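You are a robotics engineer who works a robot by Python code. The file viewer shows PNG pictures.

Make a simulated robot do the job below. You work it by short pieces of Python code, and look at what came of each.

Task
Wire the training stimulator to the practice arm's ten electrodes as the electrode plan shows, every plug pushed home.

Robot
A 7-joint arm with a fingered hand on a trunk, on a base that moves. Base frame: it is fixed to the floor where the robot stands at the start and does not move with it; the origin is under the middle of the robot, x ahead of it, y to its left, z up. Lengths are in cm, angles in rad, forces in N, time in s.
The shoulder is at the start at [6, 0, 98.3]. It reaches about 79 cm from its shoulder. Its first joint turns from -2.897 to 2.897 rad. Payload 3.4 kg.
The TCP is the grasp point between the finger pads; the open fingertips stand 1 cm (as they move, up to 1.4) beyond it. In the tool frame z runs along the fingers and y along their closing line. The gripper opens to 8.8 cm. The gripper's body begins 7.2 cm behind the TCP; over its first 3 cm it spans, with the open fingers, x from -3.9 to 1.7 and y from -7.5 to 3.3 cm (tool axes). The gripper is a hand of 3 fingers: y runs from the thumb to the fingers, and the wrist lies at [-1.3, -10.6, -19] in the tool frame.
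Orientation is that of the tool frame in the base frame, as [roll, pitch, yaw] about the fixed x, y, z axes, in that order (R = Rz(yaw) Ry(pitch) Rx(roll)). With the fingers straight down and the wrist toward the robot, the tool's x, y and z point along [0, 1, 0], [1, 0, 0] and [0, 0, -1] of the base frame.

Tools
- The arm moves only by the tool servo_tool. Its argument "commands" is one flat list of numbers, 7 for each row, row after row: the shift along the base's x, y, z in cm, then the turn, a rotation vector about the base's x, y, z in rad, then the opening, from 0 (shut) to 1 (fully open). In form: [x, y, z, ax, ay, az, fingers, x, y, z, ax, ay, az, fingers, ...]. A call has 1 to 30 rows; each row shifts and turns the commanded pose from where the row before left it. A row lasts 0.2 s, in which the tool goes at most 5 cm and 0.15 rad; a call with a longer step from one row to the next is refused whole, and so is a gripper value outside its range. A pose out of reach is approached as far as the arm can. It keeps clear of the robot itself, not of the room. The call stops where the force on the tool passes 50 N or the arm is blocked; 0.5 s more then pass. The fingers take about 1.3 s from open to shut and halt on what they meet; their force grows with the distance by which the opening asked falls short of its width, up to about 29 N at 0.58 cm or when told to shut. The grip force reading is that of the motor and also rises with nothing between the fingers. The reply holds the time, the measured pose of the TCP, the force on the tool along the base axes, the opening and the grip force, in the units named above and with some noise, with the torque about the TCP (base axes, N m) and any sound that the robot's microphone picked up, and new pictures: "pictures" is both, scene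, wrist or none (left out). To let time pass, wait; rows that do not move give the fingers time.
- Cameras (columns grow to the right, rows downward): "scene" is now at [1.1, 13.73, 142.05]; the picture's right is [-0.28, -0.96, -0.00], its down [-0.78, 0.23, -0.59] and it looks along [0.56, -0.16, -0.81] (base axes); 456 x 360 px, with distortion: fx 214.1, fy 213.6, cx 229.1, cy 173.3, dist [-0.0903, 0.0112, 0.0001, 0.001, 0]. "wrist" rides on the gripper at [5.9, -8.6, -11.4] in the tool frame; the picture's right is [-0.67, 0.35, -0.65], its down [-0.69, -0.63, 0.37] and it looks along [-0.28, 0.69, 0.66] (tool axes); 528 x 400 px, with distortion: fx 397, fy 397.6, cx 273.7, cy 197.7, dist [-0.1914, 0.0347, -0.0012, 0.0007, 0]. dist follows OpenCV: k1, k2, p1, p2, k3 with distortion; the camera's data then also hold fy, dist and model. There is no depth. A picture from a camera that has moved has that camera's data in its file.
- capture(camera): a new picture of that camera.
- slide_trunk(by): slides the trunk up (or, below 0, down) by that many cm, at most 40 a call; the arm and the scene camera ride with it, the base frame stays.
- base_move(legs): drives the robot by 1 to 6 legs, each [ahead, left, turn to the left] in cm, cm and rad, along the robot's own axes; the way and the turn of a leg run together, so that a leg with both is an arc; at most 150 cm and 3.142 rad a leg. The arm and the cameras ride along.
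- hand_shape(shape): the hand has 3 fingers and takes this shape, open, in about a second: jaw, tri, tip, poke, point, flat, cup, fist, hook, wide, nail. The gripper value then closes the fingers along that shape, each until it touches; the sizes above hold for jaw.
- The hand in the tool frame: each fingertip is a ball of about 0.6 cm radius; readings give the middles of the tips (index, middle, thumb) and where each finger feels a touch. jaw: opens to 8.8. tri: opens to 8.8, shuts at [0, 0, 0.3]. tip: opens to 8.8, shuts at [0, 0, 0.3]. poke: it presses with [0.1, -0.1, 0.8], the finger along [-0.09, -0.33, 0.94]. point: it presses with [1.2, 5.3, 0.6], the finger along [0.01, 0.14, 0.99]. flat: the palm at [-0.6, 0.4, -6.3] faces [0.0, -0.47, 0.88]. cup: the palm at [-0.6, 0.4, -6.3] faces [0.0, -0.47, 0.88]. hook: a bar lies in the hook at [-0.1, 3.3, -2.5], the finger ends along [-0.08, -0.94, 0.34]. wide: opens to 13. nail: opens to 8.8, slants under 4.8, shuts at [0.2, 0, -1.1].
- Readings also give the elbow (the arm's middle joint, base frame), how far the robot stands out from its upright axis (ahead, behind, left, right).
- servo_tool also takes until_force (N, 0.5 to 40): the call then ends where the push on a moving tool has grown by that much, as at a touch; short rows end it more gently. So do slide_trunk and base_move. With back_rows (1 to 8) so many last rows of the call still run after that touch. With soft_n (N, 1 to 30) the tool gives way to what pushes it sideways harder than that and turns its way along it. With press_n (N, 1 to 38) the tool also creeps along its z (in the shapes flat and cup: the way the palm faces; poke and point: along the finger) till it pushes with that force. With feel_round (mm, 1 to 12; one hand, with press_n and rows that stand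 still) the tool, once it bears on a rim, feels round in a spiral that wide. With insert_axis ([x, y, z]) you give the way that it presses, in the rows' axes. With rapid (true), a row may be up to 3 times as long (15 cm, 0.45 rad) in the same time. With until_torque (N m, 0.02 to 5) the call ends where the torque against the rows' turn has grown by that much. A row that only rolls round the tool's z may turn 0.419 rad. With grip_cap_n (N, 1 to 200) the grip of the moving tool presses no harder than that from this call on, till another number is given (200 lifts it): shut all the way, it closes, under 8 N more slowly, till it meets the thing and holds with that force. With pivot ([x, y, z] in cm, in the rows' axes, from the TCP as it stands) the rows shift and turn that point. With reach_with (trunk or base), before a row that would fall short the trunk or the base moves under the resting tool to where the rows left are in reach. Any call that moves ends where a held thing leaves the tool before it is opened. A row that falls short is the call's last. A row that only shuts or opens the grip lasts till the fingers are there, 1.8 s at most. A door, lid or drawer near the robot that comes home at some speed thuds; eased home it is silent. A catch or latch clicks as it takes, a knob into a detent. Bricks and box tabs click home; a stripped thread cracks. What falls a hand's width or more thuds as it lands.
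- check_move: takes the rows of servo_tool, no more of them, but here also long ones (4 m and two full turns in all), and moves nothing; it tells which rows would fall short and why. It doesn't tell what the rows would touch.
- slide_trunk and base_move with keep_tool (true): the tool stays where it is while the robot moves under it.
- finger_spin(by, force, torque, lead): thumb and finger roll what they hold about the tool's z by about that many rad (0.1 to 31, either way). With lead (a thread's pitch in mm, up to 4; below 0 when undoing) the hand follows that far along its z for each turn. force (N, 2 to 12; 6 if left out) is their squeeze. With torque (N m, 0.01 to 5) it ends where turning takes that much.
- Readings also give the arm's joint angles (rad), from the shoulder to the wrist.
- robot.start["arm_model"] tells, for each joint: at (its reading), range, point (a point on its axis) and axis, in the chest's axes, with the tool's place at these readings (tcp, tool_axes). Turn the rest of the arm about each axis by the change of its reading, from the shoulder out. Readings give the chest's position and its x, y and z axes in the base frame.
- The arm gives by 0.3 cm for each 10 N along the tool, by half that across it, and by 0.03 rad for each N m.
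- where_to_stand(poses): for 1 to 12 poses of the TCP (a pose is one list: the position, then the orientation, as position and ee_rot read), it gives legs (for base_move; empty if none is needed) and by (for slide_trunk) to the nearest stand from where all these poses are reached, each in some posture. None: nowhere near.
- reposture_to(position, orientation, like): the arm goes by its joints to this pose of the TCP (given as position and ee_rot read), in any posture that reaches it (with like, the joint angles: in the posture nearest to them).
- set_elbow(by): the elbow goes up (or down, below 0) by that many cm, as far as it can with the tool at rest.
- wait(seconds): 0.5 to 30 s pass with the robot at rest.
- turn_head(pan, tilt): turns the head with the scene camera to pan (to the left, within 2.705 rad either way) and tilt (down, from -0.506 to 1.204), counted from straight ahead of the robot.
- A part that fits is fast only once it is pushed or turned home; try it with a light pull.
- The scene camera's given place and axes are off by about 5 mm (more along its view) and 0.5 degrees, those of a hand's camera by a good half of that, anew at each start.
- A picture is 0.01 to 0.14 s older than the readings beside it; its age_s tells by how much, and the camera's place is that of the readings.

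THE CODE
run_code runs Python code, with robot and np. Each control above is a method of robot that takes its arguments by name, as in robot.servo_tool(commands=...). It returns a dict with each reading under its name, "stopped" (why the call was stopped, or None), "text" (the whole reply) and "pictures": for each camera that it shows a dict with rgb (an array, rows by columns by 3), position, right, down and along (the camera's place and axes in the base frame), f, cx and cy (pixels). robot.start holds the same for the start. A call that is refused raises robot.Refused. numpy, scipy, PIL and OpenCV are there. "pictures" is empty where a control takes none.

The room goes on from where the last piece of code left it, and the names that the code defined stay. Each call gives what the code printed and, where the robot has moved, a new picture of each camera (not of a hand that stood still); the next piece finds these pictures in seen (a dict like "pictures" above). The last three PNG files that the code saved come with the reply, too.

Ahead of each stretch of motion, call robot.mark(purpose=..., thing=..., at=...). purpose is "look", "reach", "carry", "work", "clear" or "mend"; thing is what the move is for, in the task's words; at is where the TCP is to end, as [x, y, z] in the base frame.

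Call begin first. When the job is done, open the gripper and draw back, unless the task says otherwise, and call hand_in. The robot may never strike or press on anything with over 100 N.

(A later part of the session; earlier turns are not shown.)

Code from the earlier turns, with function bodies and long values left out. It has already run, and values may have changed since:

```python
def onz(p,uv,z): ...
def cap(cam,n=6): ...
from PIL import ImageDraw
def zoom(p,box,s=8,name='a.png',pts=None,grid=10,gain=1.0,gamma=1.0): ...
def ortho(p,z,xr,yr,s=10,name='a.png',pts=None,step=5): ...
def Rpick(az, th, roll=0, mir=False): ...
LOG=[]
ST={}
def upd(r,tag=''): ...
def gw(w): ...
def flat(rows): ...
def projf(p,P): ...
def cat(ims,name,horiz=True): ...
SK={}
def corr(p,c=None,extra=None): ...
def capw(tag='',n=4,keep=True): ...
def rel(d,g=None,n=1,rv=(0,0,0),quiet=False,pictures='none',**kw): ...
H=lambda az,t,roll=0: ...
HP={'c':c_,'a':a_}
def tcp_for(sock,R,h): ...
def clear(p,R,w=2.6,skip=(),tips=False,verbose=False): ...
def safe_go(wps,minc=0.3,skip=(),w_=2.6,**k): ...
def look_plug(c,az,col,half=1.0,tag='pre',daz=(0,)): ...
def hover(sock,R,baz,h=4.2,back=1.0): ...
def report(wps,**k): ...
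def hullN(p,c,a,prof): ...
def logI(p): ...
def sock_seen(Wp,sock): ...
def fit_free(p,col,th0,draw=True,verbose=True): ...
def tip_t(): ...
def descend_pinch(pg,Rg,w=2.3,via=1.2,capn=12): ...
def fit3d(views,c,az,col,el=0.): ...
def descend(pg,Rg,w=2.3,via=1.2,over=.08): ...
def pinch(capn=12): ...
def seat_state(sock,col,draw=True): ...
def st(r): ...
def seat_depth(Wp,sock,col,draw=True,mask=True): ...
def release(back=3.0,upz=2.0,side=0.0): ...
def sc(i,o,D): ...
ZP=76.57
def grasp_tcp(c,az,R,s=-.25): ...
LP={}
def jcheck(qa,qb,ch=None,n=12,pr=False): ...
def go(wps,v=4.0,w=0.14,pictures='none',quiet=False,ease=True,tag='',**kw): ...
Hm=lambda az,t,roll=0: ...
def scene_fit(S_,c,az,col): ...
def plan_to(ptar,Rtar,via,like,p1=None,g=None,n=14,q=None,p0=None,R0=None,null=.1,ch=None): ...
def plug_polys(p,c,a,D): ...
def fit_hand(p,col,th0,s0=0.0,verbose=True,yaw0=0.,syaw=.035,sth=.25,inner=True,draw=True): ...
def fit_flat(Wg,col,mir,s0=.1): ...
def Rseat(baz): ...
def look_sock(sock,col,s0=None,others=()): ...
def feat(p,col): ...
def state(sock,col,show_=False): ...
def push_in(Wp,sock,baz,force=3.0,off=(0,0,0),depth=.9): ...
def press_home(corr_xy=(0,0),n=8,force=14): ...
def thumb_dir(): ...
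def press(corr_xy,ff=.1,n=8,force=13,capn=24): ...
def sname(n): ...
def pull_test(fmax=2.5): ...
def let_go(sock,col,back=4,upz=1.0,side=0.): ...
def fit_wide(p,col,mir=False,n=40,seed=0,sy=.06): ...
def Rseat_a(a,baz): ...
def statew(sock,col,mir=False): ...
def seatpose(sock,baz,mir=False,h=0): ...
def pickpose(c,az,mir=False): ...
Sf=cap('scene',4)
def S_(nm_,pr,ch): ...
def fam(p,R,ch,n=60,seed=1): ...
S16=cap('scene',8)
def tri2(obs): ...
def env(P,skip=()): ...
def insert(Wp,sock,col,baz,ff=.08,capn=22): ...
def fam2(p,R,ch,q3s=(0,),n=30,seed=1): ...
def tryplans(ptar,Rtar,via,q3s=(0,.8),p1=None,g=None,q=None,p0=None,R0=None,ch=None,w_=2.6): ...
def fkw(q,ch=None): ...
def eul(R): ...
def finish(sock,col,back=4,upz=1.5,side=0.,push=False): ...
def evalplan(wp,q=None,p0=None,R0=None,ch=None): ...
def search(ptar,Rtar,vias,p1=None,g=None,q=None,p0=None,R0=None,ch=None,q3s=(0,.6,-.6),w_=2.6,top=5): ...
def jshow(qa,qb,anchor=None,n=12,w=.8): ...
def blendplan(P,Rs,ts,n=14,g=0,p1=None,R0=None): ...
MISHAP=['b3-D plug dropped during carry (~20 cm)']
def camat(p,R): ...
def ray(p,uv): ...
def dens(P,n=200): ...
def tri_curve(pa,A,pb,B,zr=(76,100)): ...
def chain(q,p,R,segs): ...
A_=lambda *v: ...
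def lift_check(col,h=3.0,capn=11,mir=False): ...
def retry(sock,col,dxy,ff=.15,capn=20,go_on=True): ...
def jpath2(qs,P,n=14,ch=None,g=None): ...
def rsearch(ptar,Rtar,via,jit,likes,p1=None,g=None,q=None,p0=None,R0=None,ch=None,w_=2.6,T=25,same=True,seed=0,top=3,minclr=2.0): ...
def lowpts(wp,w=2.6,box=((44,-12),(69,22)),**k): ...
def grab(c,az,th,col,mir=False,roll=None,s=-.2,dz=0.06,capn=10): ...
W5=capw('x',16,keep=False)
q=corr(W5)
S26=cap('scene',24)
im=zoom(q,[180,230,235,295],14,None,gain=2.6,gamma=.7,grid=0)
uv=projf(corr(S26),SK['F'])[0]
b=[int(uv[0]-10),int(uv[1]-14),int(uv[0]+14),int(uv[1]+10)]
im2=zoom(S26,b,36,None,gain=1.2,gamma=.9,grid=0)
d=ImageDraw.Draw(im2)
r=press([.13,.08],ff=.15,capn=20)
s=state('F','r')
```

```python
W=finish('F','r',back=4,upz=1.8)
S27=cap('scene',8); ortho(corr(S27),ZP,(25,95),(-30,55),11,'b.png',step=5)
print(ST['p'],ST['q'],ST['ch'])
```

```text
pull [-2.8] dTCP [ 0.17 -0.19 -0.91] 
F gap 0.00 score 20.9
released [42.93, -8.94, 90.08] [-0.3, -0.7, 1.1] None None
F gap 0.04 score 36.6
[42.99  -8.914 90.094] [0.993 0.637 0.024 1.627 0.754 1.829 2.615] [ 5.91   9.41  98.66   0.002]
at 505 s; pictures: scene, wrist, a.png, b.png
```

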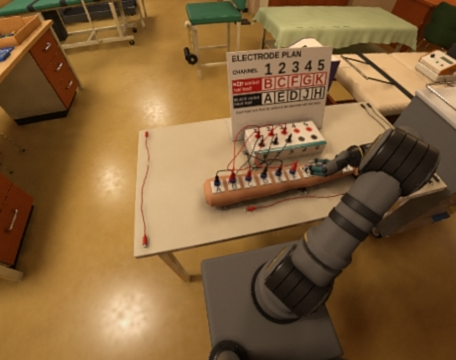

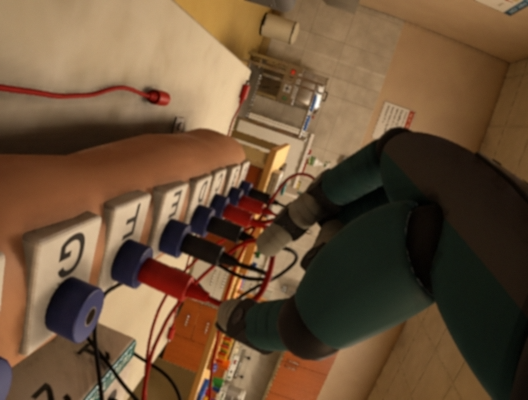

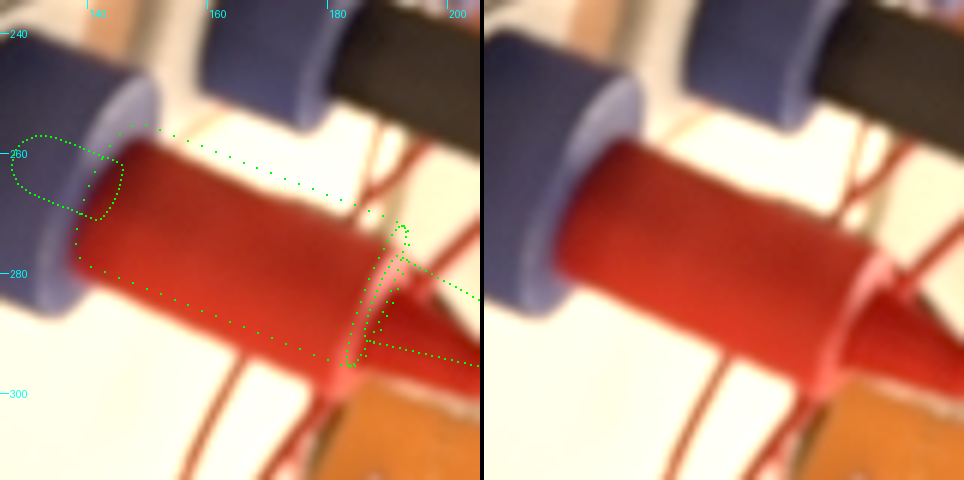

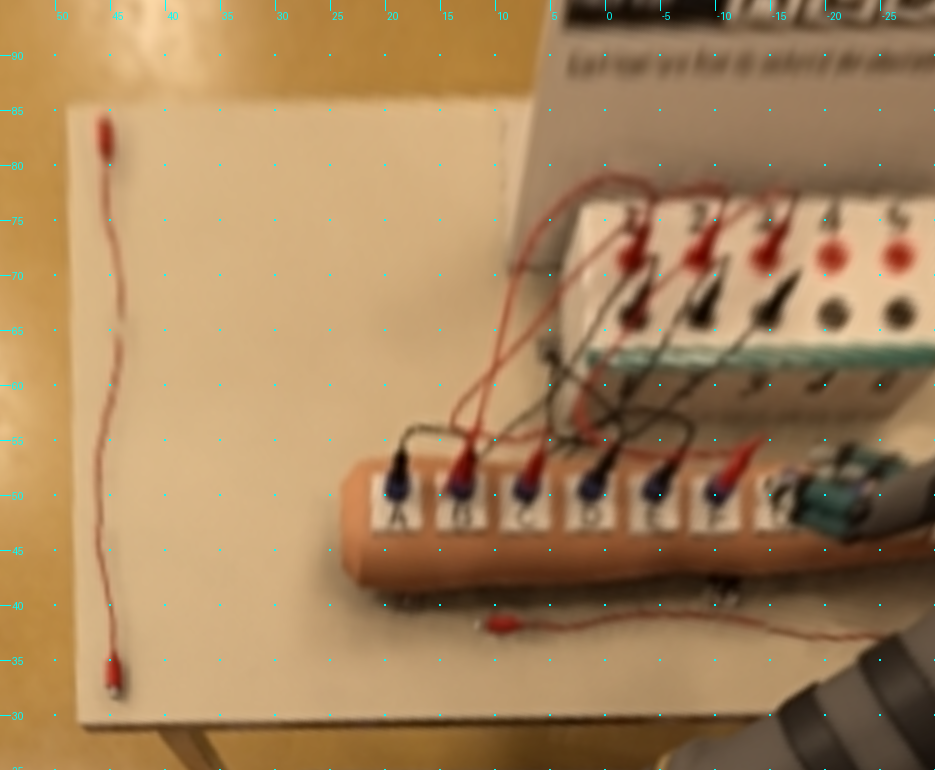

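```python
cK,azK=LP['R1n']; print(cK,azK)
for ch in (ST['ch'],[8.4,9.4,98.6,0],[8.4,12,98.6,0],[8.4,9.4,104,0]):
    print(np.round(ch,1))
    for th in (32,29):
        Rg=H(azK,th); pg=grasp_tcp(cK,azK,Rg); print(' pick',th,[f for f in fam(pg+[0,0,3.5],Rg,ch,20) if f[5]>0],[f for f in fam(pg,Rg,ch,20) if f[5]>0])
    for b in (-105,-115,-125):
        p_,R_=seatpose('r4',b,h=-.9); print(' r4',b,clear(p_,R_,2.6,verbose=True)[:2],[f for f in fam(p_,R_,ch,20) if f[5]>0],[f for f in fam(p_-R_[:,2]*3.5+[0,0,2],R_,ch,20) if f[5]>0])
```

```text
[33.598 44.64  76.57 ] 180.19763801351894
[ 5.9  9.4 98.7  0. ]
 pick 32 [[-1.0, 1.16, -0.06, 0.8, 0.06, 2.01, 2.33]] [[-0.99, 1.24, -0.04, 0.78, 0.04, 1.96, 2.34]]
 pick 29 [[-1.03, 1.12, -0.08, 0.86, 0.05, 1.96, 2.36]] [[-1.01, 1.19, -0.06, 0.84, 0.03, 1.9, 2.37]]
 r4 -105 [(0.6, 'box', 'thb'), (4.2, 'plugs', 'thb')] [[0.82, 1.3, 0.09, 0.67, 1.11, 1.19, -0.66]] [[0.84, 1.42, 0.07, 0.32, 1.06, 1.34, -0.46]]
 r4 -115 [(0.6, 'box', 'thb'), (3.9, 'plugs', 'thb')] [[0.73, 1.09, -0.09, 1.06, 1.43, 1.04, -0.82]] [[0.78, 1.06, -0.1, 0.99, 1.36, 1.12, -0.71]]
 r4 -125 [(0.6, 'box', 'thb'), (3.7, 'plugs', 'thb')] [[0.73, 0.96, -0.04, 1.31, 1.57, 0.86, -0.94]] [[0.78, 0.89, -0.06, 1.3, 1.48, 0.92, -0.83]]
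[ 8.4  9.4 98.6  0. ]
 pick 32 [[-1.06, 1.08, -0.08, 0.95, 0.1, 1.94, 2.36]] [[-1.04, 1.15, -0.06, 0.93, 0.08, 1.88, 2.36]]
 pick 29 [[-1.08, 1.04, -0.1, 1.0, 0.08, 1.9, 2.38]] [[-1.06, 1.12, -0.07, 0.98, 0.07, 1.84, 2.39]]
 r4 -105 [(0.6, 'box', 'thb'), (4.2, 'plugs', 'thb')] [[0.77, 1.18, -0.1, 0.9, 1.32, 1.24, -0.8]] [[0.9, 1.2, 0.09, 0.73, 1.08, 1.27, -0.64]]
 r4 -115 [(0.6, 'box', 'thb'), (3.9, 'plugs', 'thb')] [[0.77, 1.02, -0.07, 1.2, 1.43, 1.06, -0.9]] [[0.82, 0.98, -0.09, 1.13, 1.36, 1.12, -0.79]]
 r4 -125 [(0.6, 'box', 'thb'), (3.7, 'plugs', 'thb')] [[0.77, 0.9, -0.03, 1.43, 1.59, 0.88, -1.01]] [[0.82, 0.83, -0.05, 1.41, 1.49, 0.94, -0.89]]
[ 8.4 12.  98.6  0. ]
 pick 32 [[-1.06, 0.97, -0.12, 1.15, 0.09, 1.85, 2.31]] [[-1.04, 1.05, -0.09, 1.13, 0.08, 1.79, 2.32]]
 pick 29 [[-1.08, 0.94, -0.12, 1.19, 0.07, 1.81, 2.35]] [[-1.06, 1.02, -0.09, 1.17, 0.06, 1.75, 2.36]]
 r4 -105 [(0.6, 'box', 'thb'), (4.2, 'plugs', 'thb')] [[0.88, 1.32, 0.09, 0.64, 1.09, 1.25, -0.67]] []
 r4 -115 [(0.6, 'box', 'thb'), (3.9, 'plugs', 'thb')] [[0.8, 1.1, -0.09, 1.05, 1.39, 1.1, -0.83]] [[0.85, 1.08, -0.1, 0.95, 1.33, 1.18, -0.72]]
 r4 -125 [(0.6, 'box', 'thb'), (3.7, 'plugs', 'thb')] [[0.8, 0.96, -0.05, 1.31, 1.53, 0.92, -0.93]] [[0.85, 0.9, -0.07, 1.27, 1.44, 0.98, -0.83]]
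[  8.4   9.4 104.    0. ]
 pick 32 [[-1.03, 1.2, -0.04, 0.91, 0.07, 1.86, 2.37]] [[-1.02, 1.3, -0.01, 0.85, 0.05, 1.82, 2.38]]
 pick 29 [[-1.06, 1.16, -0.05, 0.96, 0.06, 1.81, 2.4]] [[-1.04, 1.26, -0.02, 0.91, 0.03, 1.77, 2.41]]
 r4 -105 [(0.6, 'box', 'thb'), (4.2, 'plugs', 'thb')] [[0.78, 1.33, -0.08, 0.81, 1.33, 1.22, -0.85]] [[0.88, 1.32, 0.06, 0.67, 1.13, 1.26, -0.71]]
 r4 -115 [(0.6, 'box', 'thb'), (3.9, 'plugs', 'thb')] [[0.78, 1.16, -0.05, 1.14, 1.47, 1.03, -0.98]] [[0.82, 1.1, -0.08, 1.1, 1.4, 1.1, -0.89]]
 r4 -125 [(0.6, 'box', 'thb'), (3.7, 'plugs', 'thb')] [[0.79, 1.04, -0.0, 1.37, 1.64, 0.87, -1.12]] [[0.83, 0.95, -0.04, 1.38, 1.56, 0.93, -1.02]]
at 505 s; pictures: none, as the robot has not moved
```

```python
print(onz(corr(S16),np.array([437,790])/3,0), onz(corr(Sf),np.array([412,715])/2.5,0))
a=ortho(corr(S16),0,(10,60),(10,70),12,None,step=5); b=ortho(corr(Sf),0,(10,60),(10,70),12,None,step=5); cat([a,b],'a.png')
print([ (t,l['robot x, y, heading'],l['stands out']) for t,l in LOG[::25] if 'stands out' in l][:40])
print(min(l['stands out'][0] for t,l in LOG if 'stands out' in l))
```

```text
[34.082 42.269  0.   ] [35.167 41.71   0.   ]
[('', [0.09, -0.07, 0.002], [31.2, 24.5, 23.9, 34.9]), ('', [8.31, 7.7, 0.0], [56.5, 27.6, 27.9, 31.8]), ('', [8.31, 7.7, 0.0], [57.4, 27.6, 27.9, 27.9]), ('', [8.31, 7.7, 0.0], [61.0, 27.6, 27.9, 30.9]), ('', [8.31, 7.7, 0.0], [61.1, 27.6, 27.9, 36.6]), ('', [8.31, 7.7, 0.0], [56.3, 27.6, 27.9, 35.8]), ('', [2.69, -30.51, 0.004], [60.0, 27.6, 27.9, 27.9]), ('descend', [5.73, 8.93, 0.003], [29.8, 27.6, 27.4, 41.4]), ('', [5.73, 8.93, 0.003], [67.7, 27.6, 27.4, 27.5])]
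27.6
at 505 s; pictures: a.png
```

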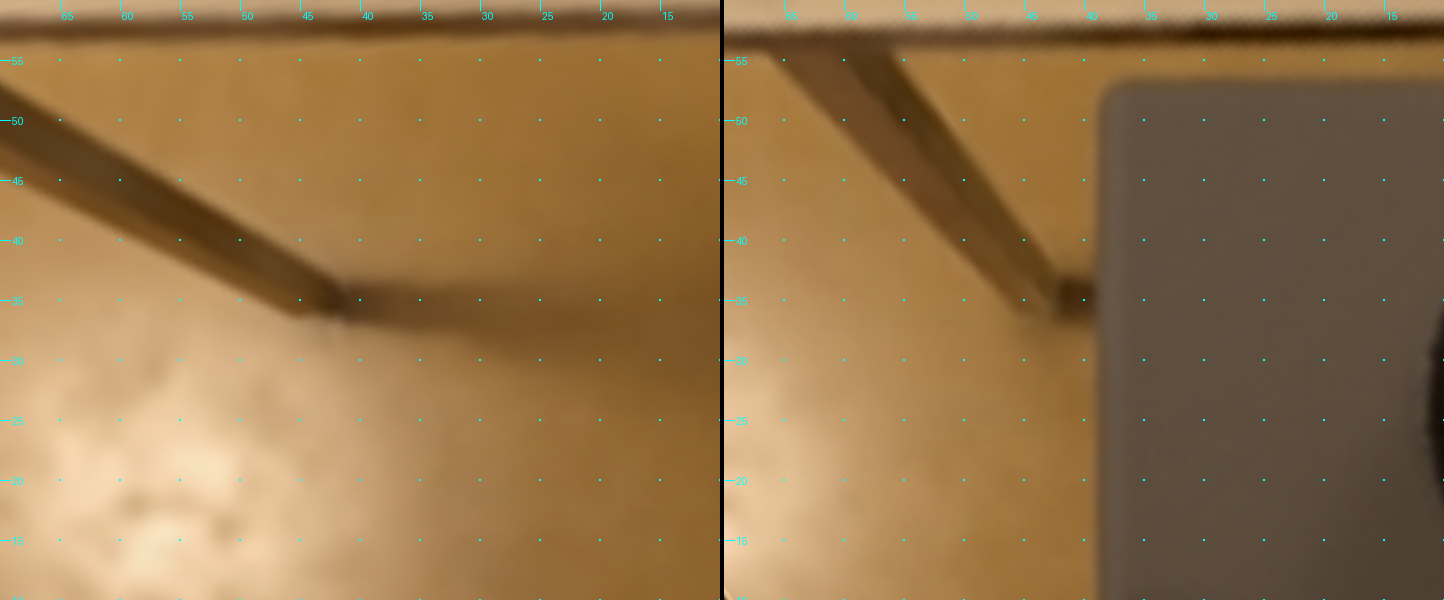

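```python
Rg=H(azK,31); pg=grasp_tcp(cK,azK,Rg)
robot.mark(purpose='reach',thing='plug of a red lead for channel 4',at=list(pg))
r=upd(robot.base_move(legs=[[2.5,2.2,0]],keep_tool=True)); print(r['t'],r['stopped'],r['robot x, y, heading'],r['chest position'],r['position'],r['joint angles'])
res=[]
for sd in range(2):
    res+=rsearch(pg+[0,0,4.0],Rg,[[44,4,100],[42,30,97]],np.array([[8,6,2],[8,6,3]]),[[-1.06,1.0,-.1,1.1,.08,1.85,2.33]],p1=ST['p']+[-1,-.8,4],g=gw(2.3),T=20,seed=sd,top=1)[:1]
res.sort(key=lambda e:e['sc']); e=res[0]; print(lowpts(e['wp']))
```

```text
506.2 None [8.48, 11.6, 0.004] [8.4, 11.66, 98.6] [42.94, -8.92, 90.07] [1.042, 0.658, -0.007, 1.595, 0.71, 1.885, 2.569]
rows 23 err 0.000 m 0.03 dq 0.05 minq2 0.31 [-0.67  1.05  0.58  1.14 -0.34  1.9   2.63] (4.3, 1, 'plugs', 'idx') [[51.0, 7.0, 99.0], [48.0, 29.0, 99.0]]
rows 23 err 0.000 m 0.03 dq 0.05 minq2 0.20 [-0.65  1.06  0.62  1.14 -0.36  1.9   2.65] (4.2, 1, 'plugs', 'idx') [[49.0, 3.0, 100.0], [45.0, 30.0, 96.0]]
[(0, 89, 'thb', [44, -10]), (2, 94, 'thb', [44, -10]), (3, 95, 'idx', [44, -4]), (4, 96, 'idx', [47, -1]), (5, 97, 'idx', [48, 2]), (6, 98, 'idx', [49, 6]), (7, 98, 'idx', [49, 9]), (8, 98, 'idx', [49, 13]), (9, 97, 'idx', [49, 17]), (10, 97, 'idx', [48, 20]), (11, 98, 'idx', [46, 21]), (12, 100, 'idx', [46, 21]), (13, 102, 'cam', [59, 21])]
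at 506 s; pictures: scene, wrist
```

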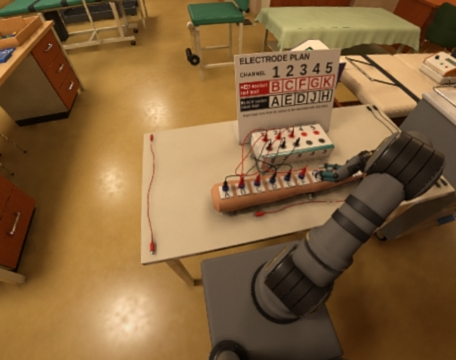

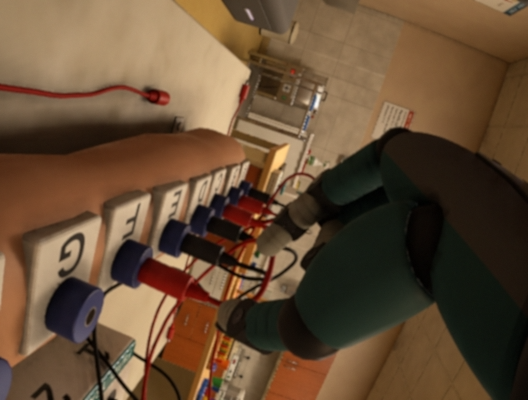

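```python
r=safe_go(e['wp'],grip_cap_n=10)
c,az,Wp=look_plug(cK,azK,'r',daz=(-4,0,4),half=.6)
```

```text
23 every row is in reach
clearance [(4.3, 1, 'plugs', 'idx'), (5.5, 2, 'plugs', 'thb'), (5.6, 3, 'plugs', 'thb')]
t 511.3 rows 22 stop None p [33.96, 44.73, 81.03] err [-0.02  0.14  0.02] [ 0.002  0.003 -0.001] F [0.5, -0.1, 0.5] w 2.59 gf 0.0 q [-0.68  1.05  0.57  1.13 -0.33  1.9   2.62] 
plug [33.701 44.633 76.57 ] az 179.9 score 150.8
at 511 s; pictures: scene, wrist, a.png
```

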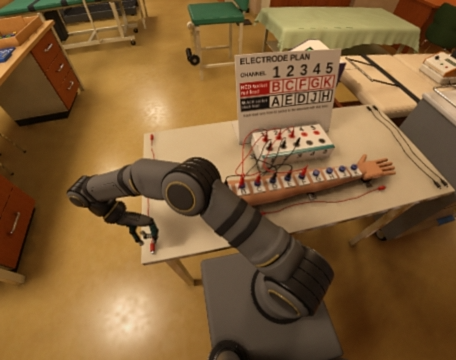

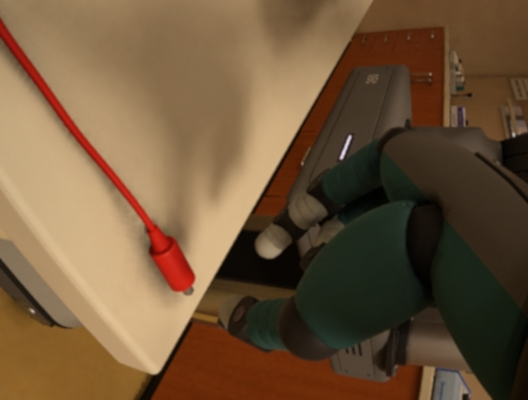

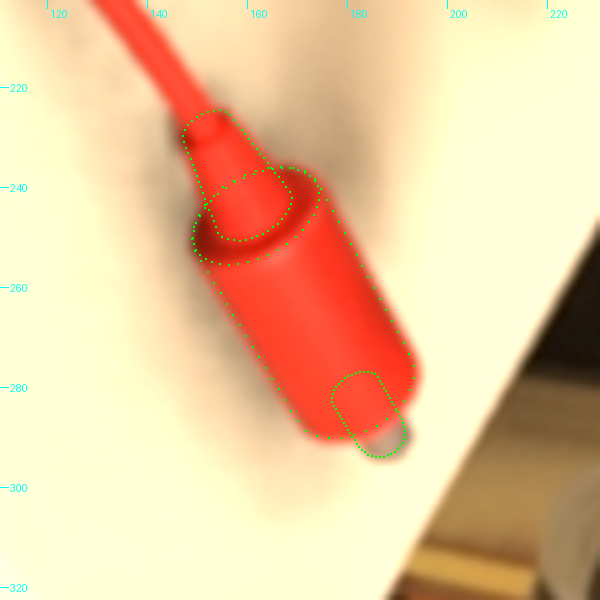

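```python
def grab(c,az,th,col,mir=False,roll=0,s=-.15,dz=0.08,capn=10,yo=.22,h=2.5):
    Rg=Rpick(az,th,roll,mir); pg=grasp_tcp(c,az,Rg,s)+[0,0,dz]+Rg[:,1]*yo
    r=descend(pg,Rg,over=0.0); t=r.get('touch')
    if ST['p'][2]>pg[2]+.45: raise RuntimeError('stopped high')
    up=.12 if (r['wrist_force'][2]>1.5 or r['stopped'] or (t and t[0] and t[2])) else 0
    if up: r=rel((0,0,up),n=1,quiet=True)
    r=pinch(8); t=r.get('touch')
    if (not t) or (not t[0]) or (not t[2]) or t[0][2]>.8 or t[2][2]>.8:
        r=upd(robot.servo_tool(commands=flat([[0,0,.15,0,0,0,0],[0,0,0,0,0,0,0]]),pictures='none')); t=r.get('touch'); print('eased',r['grip_width'],r['grasp_force'],r['fingertips'],t)
    if r['wrist_force'][2]<3.5:
        d=.1+.05*(3.5-max(r['wrist_force'][2],0))
        r=upd(robot.servo_tool(commands=flat([[0,0,-d*.6,0,0,0,0],[0,0,-d*.4,0,0,0,0]]),pictures='none',grip_cap_n=capn)); t=r.get('touch'); print('seated F',r['wrist_force'],'gf',r['grasp_force'],r['fingertips'],t)
    Wg=capw('grip',keep=False); c_,a_,im=fit_flat(Wg,col,mir); im.save('b.png')
    mid=(Wg['tips'][0]+Wg['tips'][2])/2; HP.update(c=c_,a=a_,s_=float((c_-mid)@a_))
    d=Wg['tips'][0][1]-Wg['tips'][2][1]
    if not(t and t[0] and t[2] and 1.7<d<2.35): raise RuntimeError('poor grip %s'%d)
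    r=lift_check(col,h=h,capn=capn)
    if r['stopped']: raise RuntimeError('lost')
    Wg=capw('grip',keep=False); c_,a_,im=fit_hand(Wg,col,np.arctan2(a_[2],-a_[0]),s0=HP['s_'],yaw0=np.arcsin(a_[1]),syaw=.02 if mir else .05); im.save('a.png'); HP.update(c=c_,a=a_)
    HP['cap']=capn if r['grasp_force']>.8*capn else 15
    return Rg,pg
Rg,pg=grab(c,180,33,'r')
```

```text
down err [-0.118 -0.063  0.066] F [-0.8, 0.3, 1.1] None False
pinch w 1.01 gf 8.4 F [0.6, -0.2, 0.7] [[0.03, 0.99, 0.3], [-0.65, -0.28, -4.46], [-0.01, -1.03, 0.21]] [[0.12, 0.76, 0.38], None, [0.05, -0.65, 0.23]]
seated F [-1.9, 0.8, 7.7] gf 9.7 [[0.01, 1.04, 0.27], [-0.69, -0.18, -5.05], [-0.01, -1.03, 0.21]] [[0.07, 0.92, 0.47], None, [-0.04, -0.7, 0.34]]
in hand: s -0.01 n 0.12 y -0.01 th 32.3 yaw 1.2 score 100.4 c [ 0.071 -0.006  0.336] tip [-1.648  0.038  1.425]
lifted gf 4.4 w 0.0 [[0.03, 0.66, 0.44], [-0.72, -0.3, -3.98], [0.01, -0.51, 0.29]] None stopped in row 3: the held thing left the tool; the commanded pose is now the measured one
Traceback (most recent call last):
  File "code224", line 22, in <module>
    Rg,pg=grab(c,180,33,'r')
          ~~~~^^^^^^^^^^^^^^
  File "code224", line 18, in grab
    if r['stopped']: raise RuntimeError('lost')
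                     ^^^^^^^^^^^^^^^^^^^^^^^^^^
RuntimeError: lost
at 518 s; pictures: scene, wrist, b.png
```

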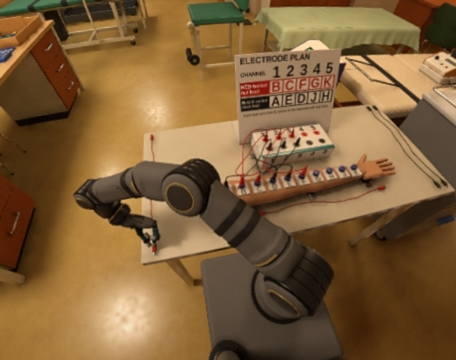

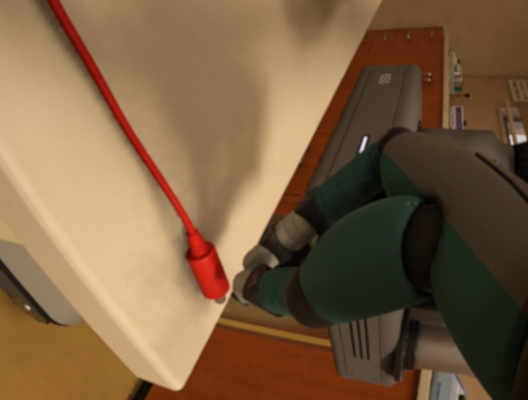

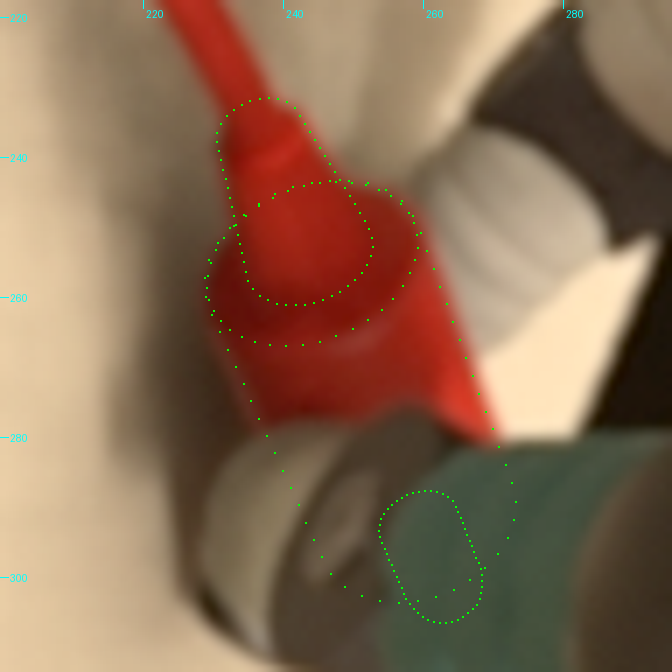

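```python
MISHAP.append('r4 plug slipped out at lift (1 cm), re-gripped')
robot.mark(purpose='mend',thing='plug of a red lead for channel 4',at=list(ST['p']-[0,0,1.8]))
r=rel((0,0,0),g=gw(3.2),n=1,quiet=True); ST['g']=gw(3.2); print(r['fingertips'])
c,az,Wp=look_plug(c,180,'r',daz=(-6,0,6),half=.8)
def grab(c,az,th,col,mir=False,roll=0,s=-.2,dz=0.08,capn=10,yo=.6,h=2.5,w=3.2):
    Rg=Rpick(az,th,roll,mir); pg=grasp_tcp(c,az,Rg,s)+[0,0,dz]+Rg[:,1]*yo
    r=descend(pg,Rg,w=w,over=0.0); t=r.get('touch')
    if ST['p'][2]>pg[2]+.45: raise RuntimeError('stopped high')
    up=.11 if (r['wrist_force'][2]>1.5 or r['stopped'] or (t and t[0] and t[2])) else 0
    if up: r=rel((0,0,up),n=1,quiet=True)
    r=pinch(capn); t=r.get('touch')
    if (not t) or (not t[0]) or (not t[2]) or t[0][2]>.8 or t[2][2]>.8:
        r=upd(robot.servo_tool(commands=flat([[0,0,.15,0,0,0,0],[0,0,0,0,0,0,0]]),pictures='none')); t=r.get('touch'); print('eased',r['grip_width'],r['grasp_force'],r['fingertips'],t)
    Wg=capw('grip',keep=False); c_,a_,im=fit_flat(Wg,col,mir); im.save('b.png')
    mid=(Wg['tips'][0]+Wg['tips'][2])/2; HP.update(c=c_,a=a_,s_=float((c_-mid)@a_))
    d=Wg['tips'][0][1]-Wg['tips'][2][1]
    if not(t and t[0] and t[2] and 1.7<d<2.35): raise RuntimeError('poor grip %s'%d)
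    return Rg,pg
def lift2(col,h=2.5,capn=10):
    mir=HP['a'][0]>0; r=lift_check(col,h=h,capn=capn)
    if r['stopped']: raise RuntimeError('lost')
    Wg=capw('grip',keep=False); a_=HP['a']; c_,a_,im=fit_hand(Wg,col,np.arctan2(a_[2],-a_[0]),s0=HP['s_'],yaw0=np.arcsin(a_[1]),syaw=.02 if mir else .05); im.save('a.png'); HP.update(c=c_,a=a_)
    HP['cap']=capn if r['grasp_force']>.8*capn else 15
Rg,pg=grab(c,az,32,'r')
```

```text
[[0.01, 2.2, 0.35], [-0.72, -0.3, -3.98], [0.03, -2.19, 0.13]]
plug [33.277 44.031 76.57 ] az 177.1 score 151.6
down err [-0.026  0.045  0.044] F [1.3, -1.0, 0.1] None False
pinch w 1.02 gf 4.2 F [-0.8, 1.2, 0.0] [[0.1, 0.75, 0.34], [-0.75, -0.33, -4.56], [-0.01, -1.34, 0.16]] [[0.05, 0.45, 0.35], None, [0.08, -0.76, 0.14]]
in hand: s -0.16 n 0.09 y -0.01 th 32.0 yaw 2.8 score 110.3 c [ 0.228 -0.312  0.245] tip [-1.495 -0.213  1.322]
at 523 s; pictures: scene, wrist, a.png, b.png
```

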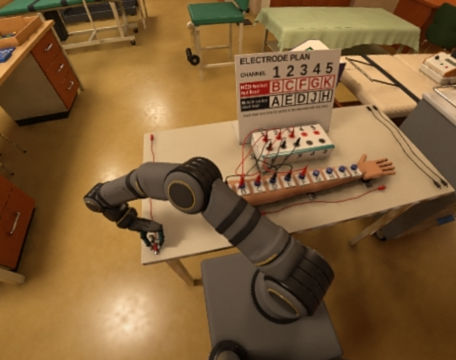

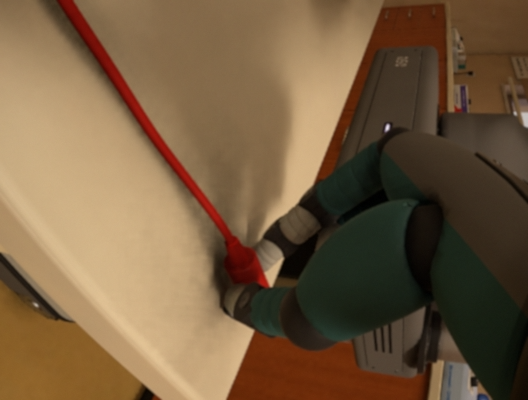

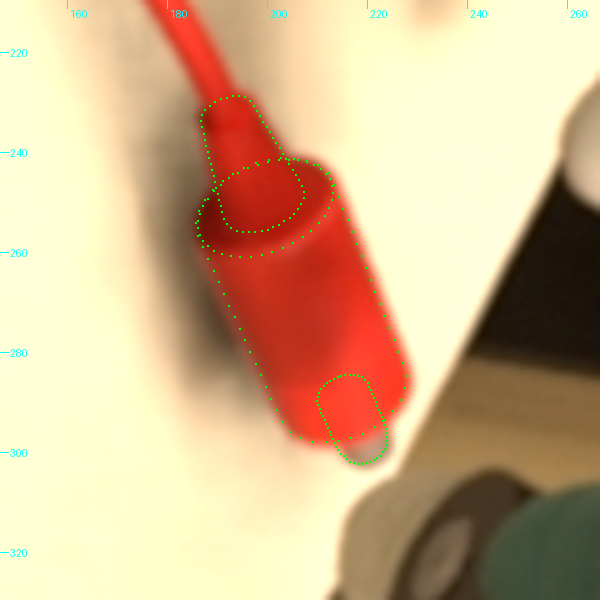

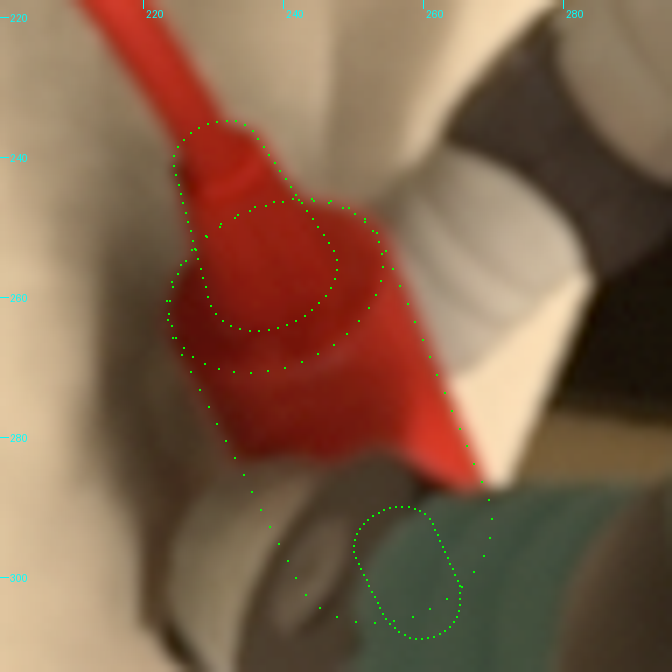

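```python
lift2('r')
baz=-117; Ri=Rseat(baz); ph=hover('r4',Ri,baz,3.6,.7); print(clear(tcp_for('r4',Ri,-1.0),Ri,2.6,verbose=True))
o2=rsearch(ph,Ri,[[40,41,91],[56,23,102],[62,0,101],[64,-15,96]],np.array([[2,2,2],[3,4,1],[2,2,1],[1,1,1]]),[[.8,1.05,0,1.0,1.35,1.1,-.8]],g=0,w_=.8,T=30)
print(lowpts(o2[0]['wp'],.8))
```

```text
lifted gf 4.3 w 0.96 [[0.1, 0.75, 0.34], [-0.7, -0.31, -4.73], [-0.01, -1.34, 0.16]] [[0.08, 0.45, 0.3], None, [0.13, -0.76, 0.19]] None
in hand: s -0.07 n 0.06 y -0.01 th 31.4 yaw 5.0 score 109.0 c [ 0.134 -0.313  0.264] tip [-1.597 -0.136  1.319]
[(0.3, 'box', 'idx'), (3.8, 'plugs', 'thb'), (4.6, 'pads', 'wrist')]
rows 24 err 0.000 m 0.24 dq 0.09 minq2 0.11 [ 1.12  1.08  0.5   1.04  0.79  0.93 -0.49] (4.8, 24, 'plugs', 'thb') [[40.0, 39.0, 91.0], [55.0, 26.0, 102.0], [61.0, 2.0, 102.0], [63.0, -15.0, 96.0]]
rows 24 err 0.000 m 0.24 dq 0.10 minq2 0.11 [ 1.12  1.08  0.5   1.04  0.79  0.93 -0.49] (4.8, 24, 'plugs', 'thb') [[40.0, 39.0, 92.0], [54.0, 27.0, 102.0], [60.0, 2.0, 102.0], [63.0, -15.0, 96.0]]
rows 24 err 0.000 m 0.24 dq 0.09 minq2 0.12 [ 1.12  1.08  0.51  1.04  0.78  0.93 -0.49] (4.8, 24, 'plugs', 'thb') [[41.0, 39.0, 92.0], [54.0, 27.0, 102.0], [61.0, 1.0, 102.0], [63.0, -15.0, 96.0]]
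[(10, 102, 'mid', [54, 21]), (11, 100, 'idx', [57, 21]), (12, 100, 'idx', [57, 20]), (13, 100, 'idx', [58, 16]), (14, 100, 'idx', [59, 12]), (15, 100, 'idx', [60, 8]), (16, 100, 'idx', [61, 4]), (17, 100, 'idx', [61, 1]), (18, 100, 'idx', [62, -3]), (19, 99, 'idx', [62, -7]), (20, 97, 'idx', [63, -11])]
at 524 s; pictures: scene, wrist, a.png
```

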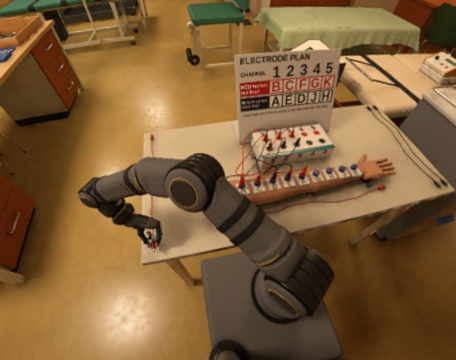

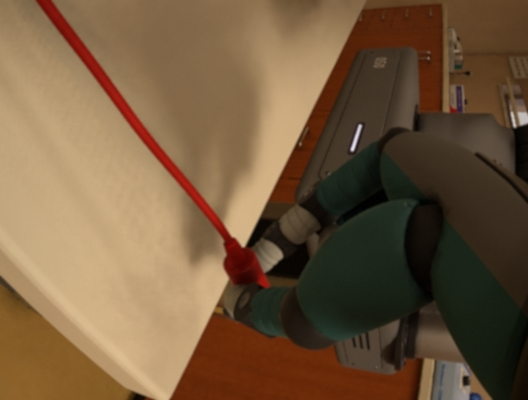

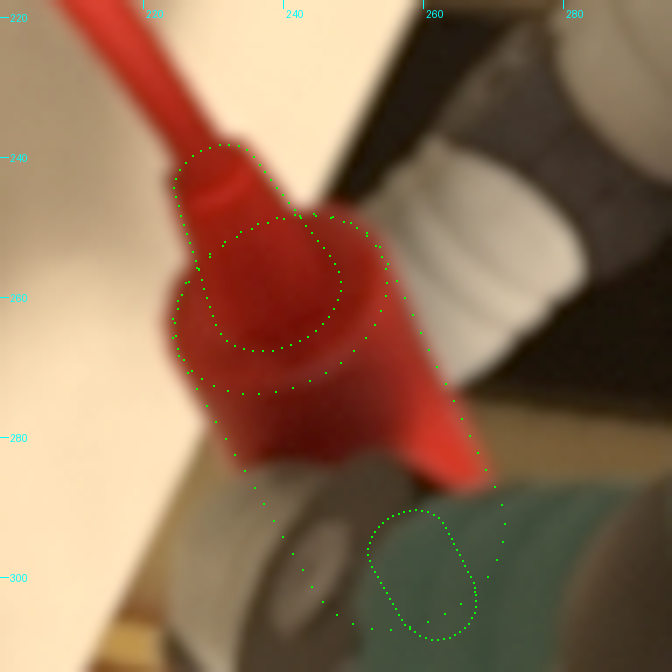

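```python
robot.mark(purpose='carry',thing='red lead to the red socket of channel 4',at=list(ph))
r=safe_go(o2[0]['wp'],w_=.8,v=3.6,w=.125,grip_cap_n=15); print(r['fingertips'],r.get('touch'))
Wp=look_sock('r4','r',others=('r5',))
S28=cap('scene',8); ortho(corr(S28),ZP,(25,95),(-30,55),11,'b.png',step=5)
```

```text
24 every row is in reach
clearance [(4.8, 24, 'plugs', 'thb'), (5.3, 23, 'plugs', 'thb'), (5.7, 1, 'table', 'idx')]
t 530.8 rows 27 stop None p [65.66, -17.7, 88.21] err [-0.04 -0.03  0.07] [ 0.007 -0.004  0.002] F [0.1, 0.4, 0.5] w 0.78 gf 6.8 q [ 1.13  1.08  0.52  1.04  0.78  0.93 -0.48] 
[[0.12, 0.76, 0.4], [-0.67, -0.15, -4.92], [0.32, -1.18, 0.25]] [[0.11, 0.51, 0.26], None, [0.14, -0.82, 0.21]]
in hand: s -0.09 n 0.01 y -0.02 th 29.8 yaw -0.4 score 130.4 c [ 0.302 -0.231  0.293] tip [-1.464 -0.245  1.304]
axis [-0.093  0.024 -0.995]
at 531 s; pictures: scene, wrist, a.png, b.png
```

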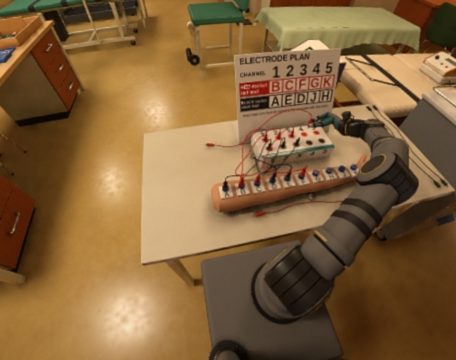

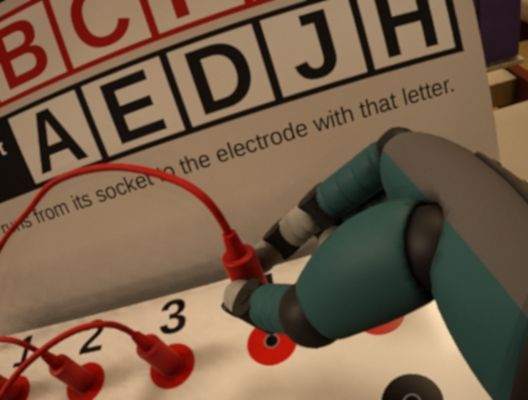

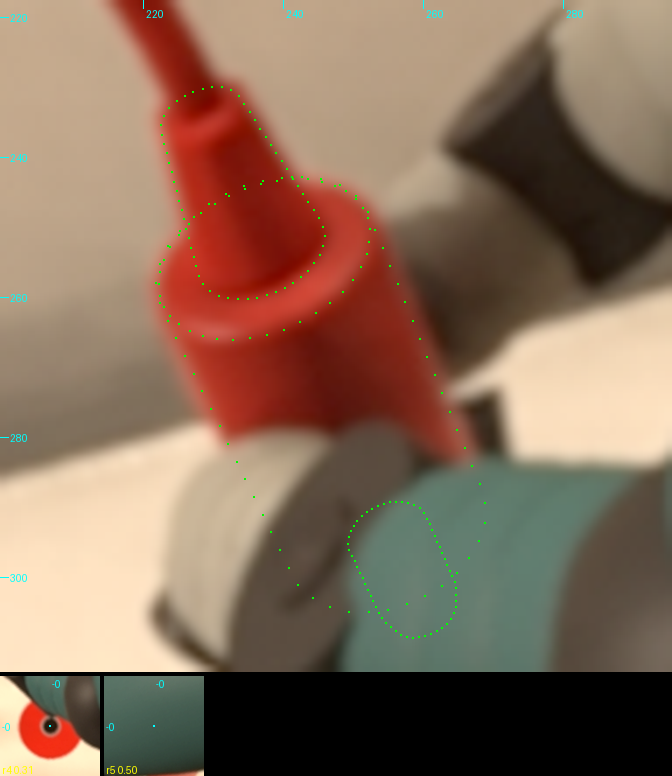

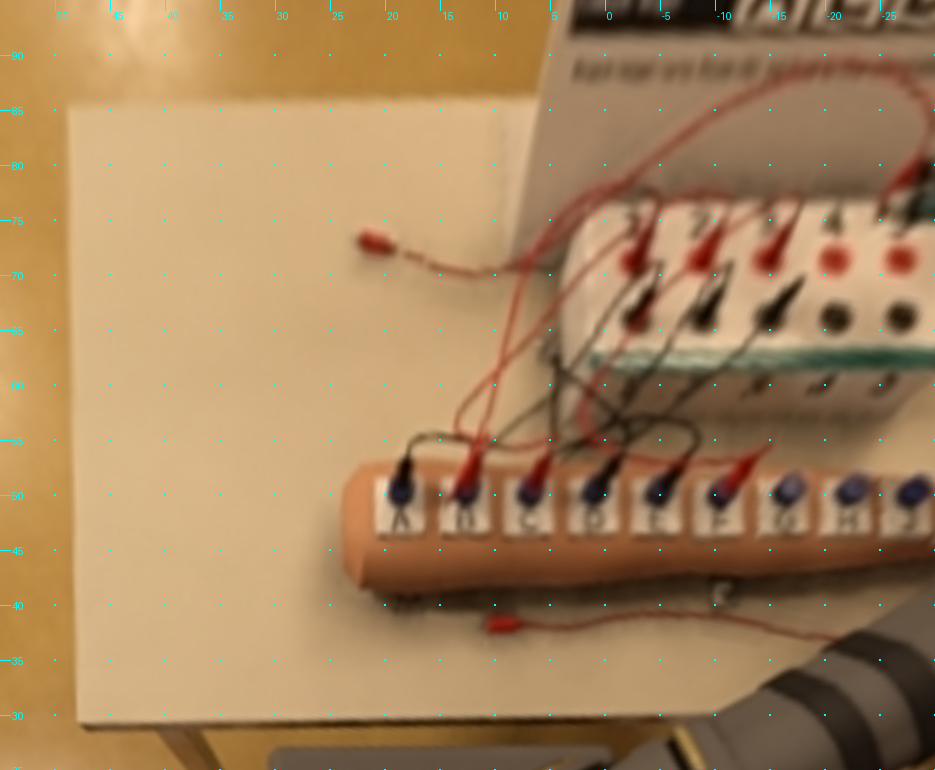

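```python
import inspect
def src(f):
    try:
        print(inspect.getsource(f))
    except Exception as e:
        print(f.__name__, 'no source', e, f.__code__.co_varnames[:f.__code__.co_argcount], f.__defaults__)
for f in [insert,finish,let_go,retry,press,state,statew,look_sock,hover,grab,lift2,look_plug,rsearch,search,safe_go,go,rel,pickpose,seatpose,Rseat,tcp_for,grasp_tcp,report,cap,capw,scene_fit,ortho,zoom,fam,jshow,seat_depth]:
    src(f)
print(HP); print(ST); print(SK); print(LP)
```

```text
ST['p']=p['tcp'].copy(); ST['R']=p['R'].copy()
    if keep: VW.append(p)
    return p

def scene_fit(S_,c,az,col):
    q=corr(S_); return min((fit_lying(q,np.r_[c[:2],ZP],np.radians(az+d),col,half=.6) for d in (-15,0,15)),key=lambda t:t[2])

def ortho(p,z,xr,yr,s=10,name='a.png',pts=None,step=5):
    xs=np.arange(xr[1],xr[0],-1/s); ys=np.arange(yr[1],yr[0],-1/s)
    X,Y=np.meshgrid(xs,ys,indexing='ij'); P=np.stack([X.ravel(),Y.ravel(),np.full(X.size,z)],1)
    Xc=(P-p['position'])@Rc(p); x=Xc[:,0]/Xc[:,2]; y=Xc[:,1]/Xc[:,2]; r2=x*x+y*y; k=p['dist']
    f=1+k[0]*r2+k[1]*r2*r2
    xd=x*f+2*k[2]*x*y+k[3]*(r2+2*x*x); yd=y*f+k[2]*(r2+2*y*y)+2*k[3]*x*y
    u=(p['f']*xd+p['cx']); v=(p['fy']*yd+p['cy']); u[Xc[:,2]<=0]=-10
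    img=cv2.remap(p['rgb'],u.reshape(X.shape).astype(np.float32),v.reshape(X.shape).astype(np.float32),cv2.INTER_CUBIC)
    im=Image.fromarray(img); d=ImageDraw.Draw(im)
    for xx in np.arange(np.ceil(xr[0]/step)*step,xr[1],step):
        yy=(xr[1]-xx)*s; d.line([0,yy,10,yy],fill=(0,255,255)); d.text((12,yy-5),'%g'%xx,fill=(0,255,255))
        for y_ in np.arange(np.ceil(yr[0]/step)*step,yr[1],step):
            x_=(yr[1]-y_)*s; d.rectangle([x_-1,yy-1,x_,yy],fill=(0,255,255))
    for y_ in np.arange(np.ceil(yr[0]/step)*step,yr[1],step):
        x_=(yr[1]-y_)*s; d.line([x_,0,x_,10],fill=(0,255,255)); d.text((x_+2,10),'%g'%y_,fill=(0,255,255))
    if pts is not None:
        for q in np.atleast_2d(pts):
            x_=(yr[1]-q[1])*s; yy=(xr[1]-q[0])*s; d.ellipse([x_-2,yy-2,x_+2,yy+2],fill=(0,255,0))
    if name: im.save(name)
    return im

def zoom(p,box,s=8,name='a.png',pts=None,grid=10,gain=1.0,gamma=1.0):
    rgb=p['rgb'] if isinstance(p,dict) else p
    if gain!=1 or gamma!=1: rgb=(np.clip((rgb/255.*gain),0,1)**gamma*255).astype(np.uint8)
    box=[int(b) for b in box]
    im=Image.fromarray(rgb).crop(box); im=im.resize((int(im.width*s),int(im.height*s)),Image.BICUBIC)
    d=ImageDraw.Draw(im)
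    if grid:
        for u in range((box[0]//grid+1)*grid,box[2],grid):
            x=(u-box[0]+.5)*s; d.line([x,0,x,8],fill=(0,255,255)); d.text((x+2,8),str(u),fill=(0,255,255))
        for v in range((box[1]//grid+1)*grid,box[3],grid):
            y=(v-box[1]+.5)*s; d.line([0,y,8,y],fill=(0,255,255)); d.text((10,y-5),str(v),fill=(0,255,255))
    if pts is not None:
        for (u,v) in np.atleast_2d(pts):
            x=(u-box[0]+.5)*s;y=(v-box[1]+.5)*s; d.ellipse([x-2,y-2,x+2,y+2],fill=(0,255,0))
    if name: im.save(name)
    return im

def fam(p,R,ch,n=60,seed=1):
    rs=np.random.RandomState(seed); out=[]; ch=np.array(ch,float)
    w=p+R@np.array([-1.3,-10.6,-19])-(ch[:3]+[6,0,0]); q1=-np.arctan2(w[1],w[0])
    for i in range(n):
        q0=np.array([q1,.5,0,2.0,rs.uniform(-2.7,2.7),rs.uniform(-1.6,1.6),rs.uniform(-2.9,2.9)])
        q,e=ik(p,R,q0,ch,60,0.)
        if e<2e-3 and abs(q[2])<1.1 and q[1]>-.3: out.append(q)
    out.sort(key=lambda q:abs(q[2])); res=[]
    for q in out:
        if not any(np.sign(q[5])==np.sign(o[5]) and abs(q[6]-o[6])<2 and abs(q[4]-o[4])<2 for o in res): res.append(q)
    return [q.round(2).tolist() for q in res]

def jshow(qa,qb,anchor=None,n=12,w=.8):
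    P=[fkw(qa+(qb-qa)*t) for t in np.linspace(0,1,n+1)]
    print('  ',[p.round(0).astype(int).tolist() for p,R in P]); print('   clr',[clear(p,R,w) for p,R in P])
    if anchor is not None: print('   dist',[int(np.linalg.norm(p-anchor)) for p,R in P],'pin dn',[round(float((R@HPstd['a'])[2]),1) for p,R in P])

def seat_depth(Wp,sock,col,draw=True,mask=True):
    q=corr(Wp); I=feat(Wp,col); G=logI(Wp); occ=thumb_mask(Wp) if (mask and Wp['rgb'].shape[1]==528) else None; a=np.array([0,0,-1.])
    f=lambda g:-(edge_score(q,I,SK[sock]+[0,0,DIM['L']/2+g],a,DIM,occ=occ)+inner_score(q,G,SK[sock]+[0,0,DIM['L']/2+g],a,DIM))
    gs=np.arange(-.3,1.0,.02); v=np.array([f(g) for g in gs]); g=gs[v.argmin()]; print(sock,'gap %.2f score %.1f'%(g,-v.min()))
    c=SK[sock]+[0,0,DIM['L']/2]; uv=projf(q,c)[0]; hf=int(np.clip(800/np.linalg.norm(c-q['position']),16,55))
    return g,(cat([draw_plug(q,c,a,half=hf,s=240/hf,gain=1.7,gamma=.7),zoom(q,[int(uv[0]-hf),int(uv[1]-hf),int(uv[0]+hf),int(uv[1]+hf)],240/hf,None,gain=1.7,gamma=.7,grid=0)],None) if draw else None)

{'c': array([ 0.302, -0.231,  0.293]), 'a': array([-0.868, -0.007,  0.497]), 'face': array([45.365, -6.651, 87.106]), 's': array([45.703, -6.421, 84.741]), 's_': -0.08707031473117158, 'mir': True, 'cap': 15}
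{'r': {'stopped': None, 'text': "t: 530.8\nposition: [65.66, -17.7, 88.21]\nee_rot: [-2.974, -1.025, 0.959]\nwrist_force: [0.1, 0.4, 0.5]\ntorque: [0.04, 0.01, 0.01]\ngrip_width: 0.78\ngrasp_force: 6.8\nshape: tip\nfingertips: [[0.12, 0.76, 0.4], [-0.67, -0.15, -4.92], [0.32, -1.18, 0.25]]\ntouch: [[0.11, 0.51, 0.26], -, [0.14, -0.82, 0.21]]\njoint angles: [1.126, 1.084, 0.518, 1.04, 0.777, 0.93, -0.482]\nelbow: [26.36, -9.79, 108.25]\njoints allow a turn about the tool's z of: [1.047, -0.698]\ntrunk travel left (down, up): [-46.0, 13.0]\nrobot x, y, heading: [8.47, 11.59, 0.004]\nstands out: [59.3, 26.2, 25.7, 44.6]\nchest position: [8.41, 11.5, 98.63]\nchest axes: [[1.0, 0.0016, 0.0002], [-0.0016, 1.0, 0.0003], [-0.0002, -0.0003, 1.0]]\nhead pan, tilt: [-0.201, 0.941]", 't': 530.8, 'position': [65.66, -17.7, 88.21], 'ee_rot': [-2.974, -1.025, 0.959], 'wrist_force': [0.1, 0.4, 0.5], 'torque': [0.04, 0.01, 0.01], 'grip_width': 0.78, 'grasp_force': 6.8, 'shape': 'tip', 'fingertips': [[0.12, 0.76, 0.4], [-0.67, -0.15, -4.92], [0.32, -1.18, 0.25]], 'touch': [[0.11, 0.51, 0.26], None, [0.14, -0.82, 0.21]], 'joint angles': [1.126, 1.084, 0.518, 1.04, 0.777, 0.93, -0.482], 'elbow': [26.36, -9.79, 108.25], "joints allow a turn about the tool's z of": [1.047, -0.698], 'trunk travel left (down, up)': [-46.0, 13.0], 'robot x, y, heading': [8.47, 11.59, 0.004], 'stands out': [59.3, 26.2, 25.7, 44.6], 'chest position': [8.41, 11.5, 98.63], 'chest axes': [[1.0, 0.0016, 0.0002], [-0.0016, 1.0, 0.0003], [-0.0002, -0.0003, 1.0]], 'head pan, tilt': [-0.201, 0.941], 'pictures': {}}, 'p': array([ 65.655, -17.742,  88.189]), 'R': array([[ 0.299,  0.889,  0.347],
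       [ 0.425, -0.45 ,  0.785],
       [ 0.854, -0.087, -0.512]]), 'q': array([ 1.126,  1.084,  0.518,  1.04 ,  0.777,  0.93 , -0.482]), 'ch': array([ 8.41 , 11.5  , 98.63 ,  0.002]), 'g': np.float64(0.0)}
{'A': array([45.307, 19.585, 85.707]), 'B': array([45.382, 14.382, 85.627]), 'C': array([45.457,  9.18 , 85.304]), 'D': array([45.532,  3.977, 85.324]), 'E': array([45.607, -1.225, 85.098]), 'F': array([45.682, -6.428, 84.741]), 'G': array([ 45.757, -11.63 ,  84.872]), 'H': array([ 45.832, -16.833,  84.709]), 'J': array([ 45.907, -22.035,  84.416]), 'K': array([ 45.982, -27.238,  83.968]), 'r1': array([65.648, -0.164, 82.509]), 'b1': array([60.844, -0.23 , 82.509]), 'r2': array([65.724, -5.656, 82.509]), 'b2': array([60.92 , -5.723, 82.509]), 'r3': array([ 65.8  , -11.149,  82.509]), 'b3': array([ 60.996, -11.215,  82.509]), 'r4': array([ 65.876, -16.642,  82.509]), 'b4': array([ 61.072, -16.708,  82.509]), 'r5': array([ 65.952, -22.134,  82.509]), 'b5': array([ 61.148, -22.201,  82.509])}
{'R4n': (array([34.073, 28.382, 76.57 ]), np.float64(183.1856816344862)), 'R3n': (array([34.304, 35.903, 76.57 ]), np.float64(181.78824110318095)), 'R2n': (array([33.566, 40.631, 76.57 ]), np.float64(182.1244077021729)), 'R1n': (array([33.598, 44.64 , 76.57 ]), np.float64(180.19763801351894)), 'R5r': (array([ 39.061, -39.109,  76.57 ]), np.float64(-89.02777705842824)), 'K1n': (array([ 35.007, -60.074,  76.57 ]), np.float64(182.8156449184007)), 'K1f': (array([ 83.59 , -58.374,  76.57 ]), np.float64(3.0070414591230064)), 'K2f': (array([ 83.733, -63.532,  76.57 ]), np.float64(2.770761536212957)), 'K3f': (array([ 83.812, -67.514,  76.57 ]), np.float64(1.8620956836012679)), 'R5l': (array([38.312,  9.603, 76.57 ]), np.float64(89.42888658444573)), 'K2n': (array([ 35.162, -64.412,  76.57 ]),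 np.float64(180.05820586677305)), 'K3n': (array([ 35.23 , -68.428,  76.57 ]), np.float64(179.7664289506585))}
at 531 s; pictures: none, as the robot has not moved
```

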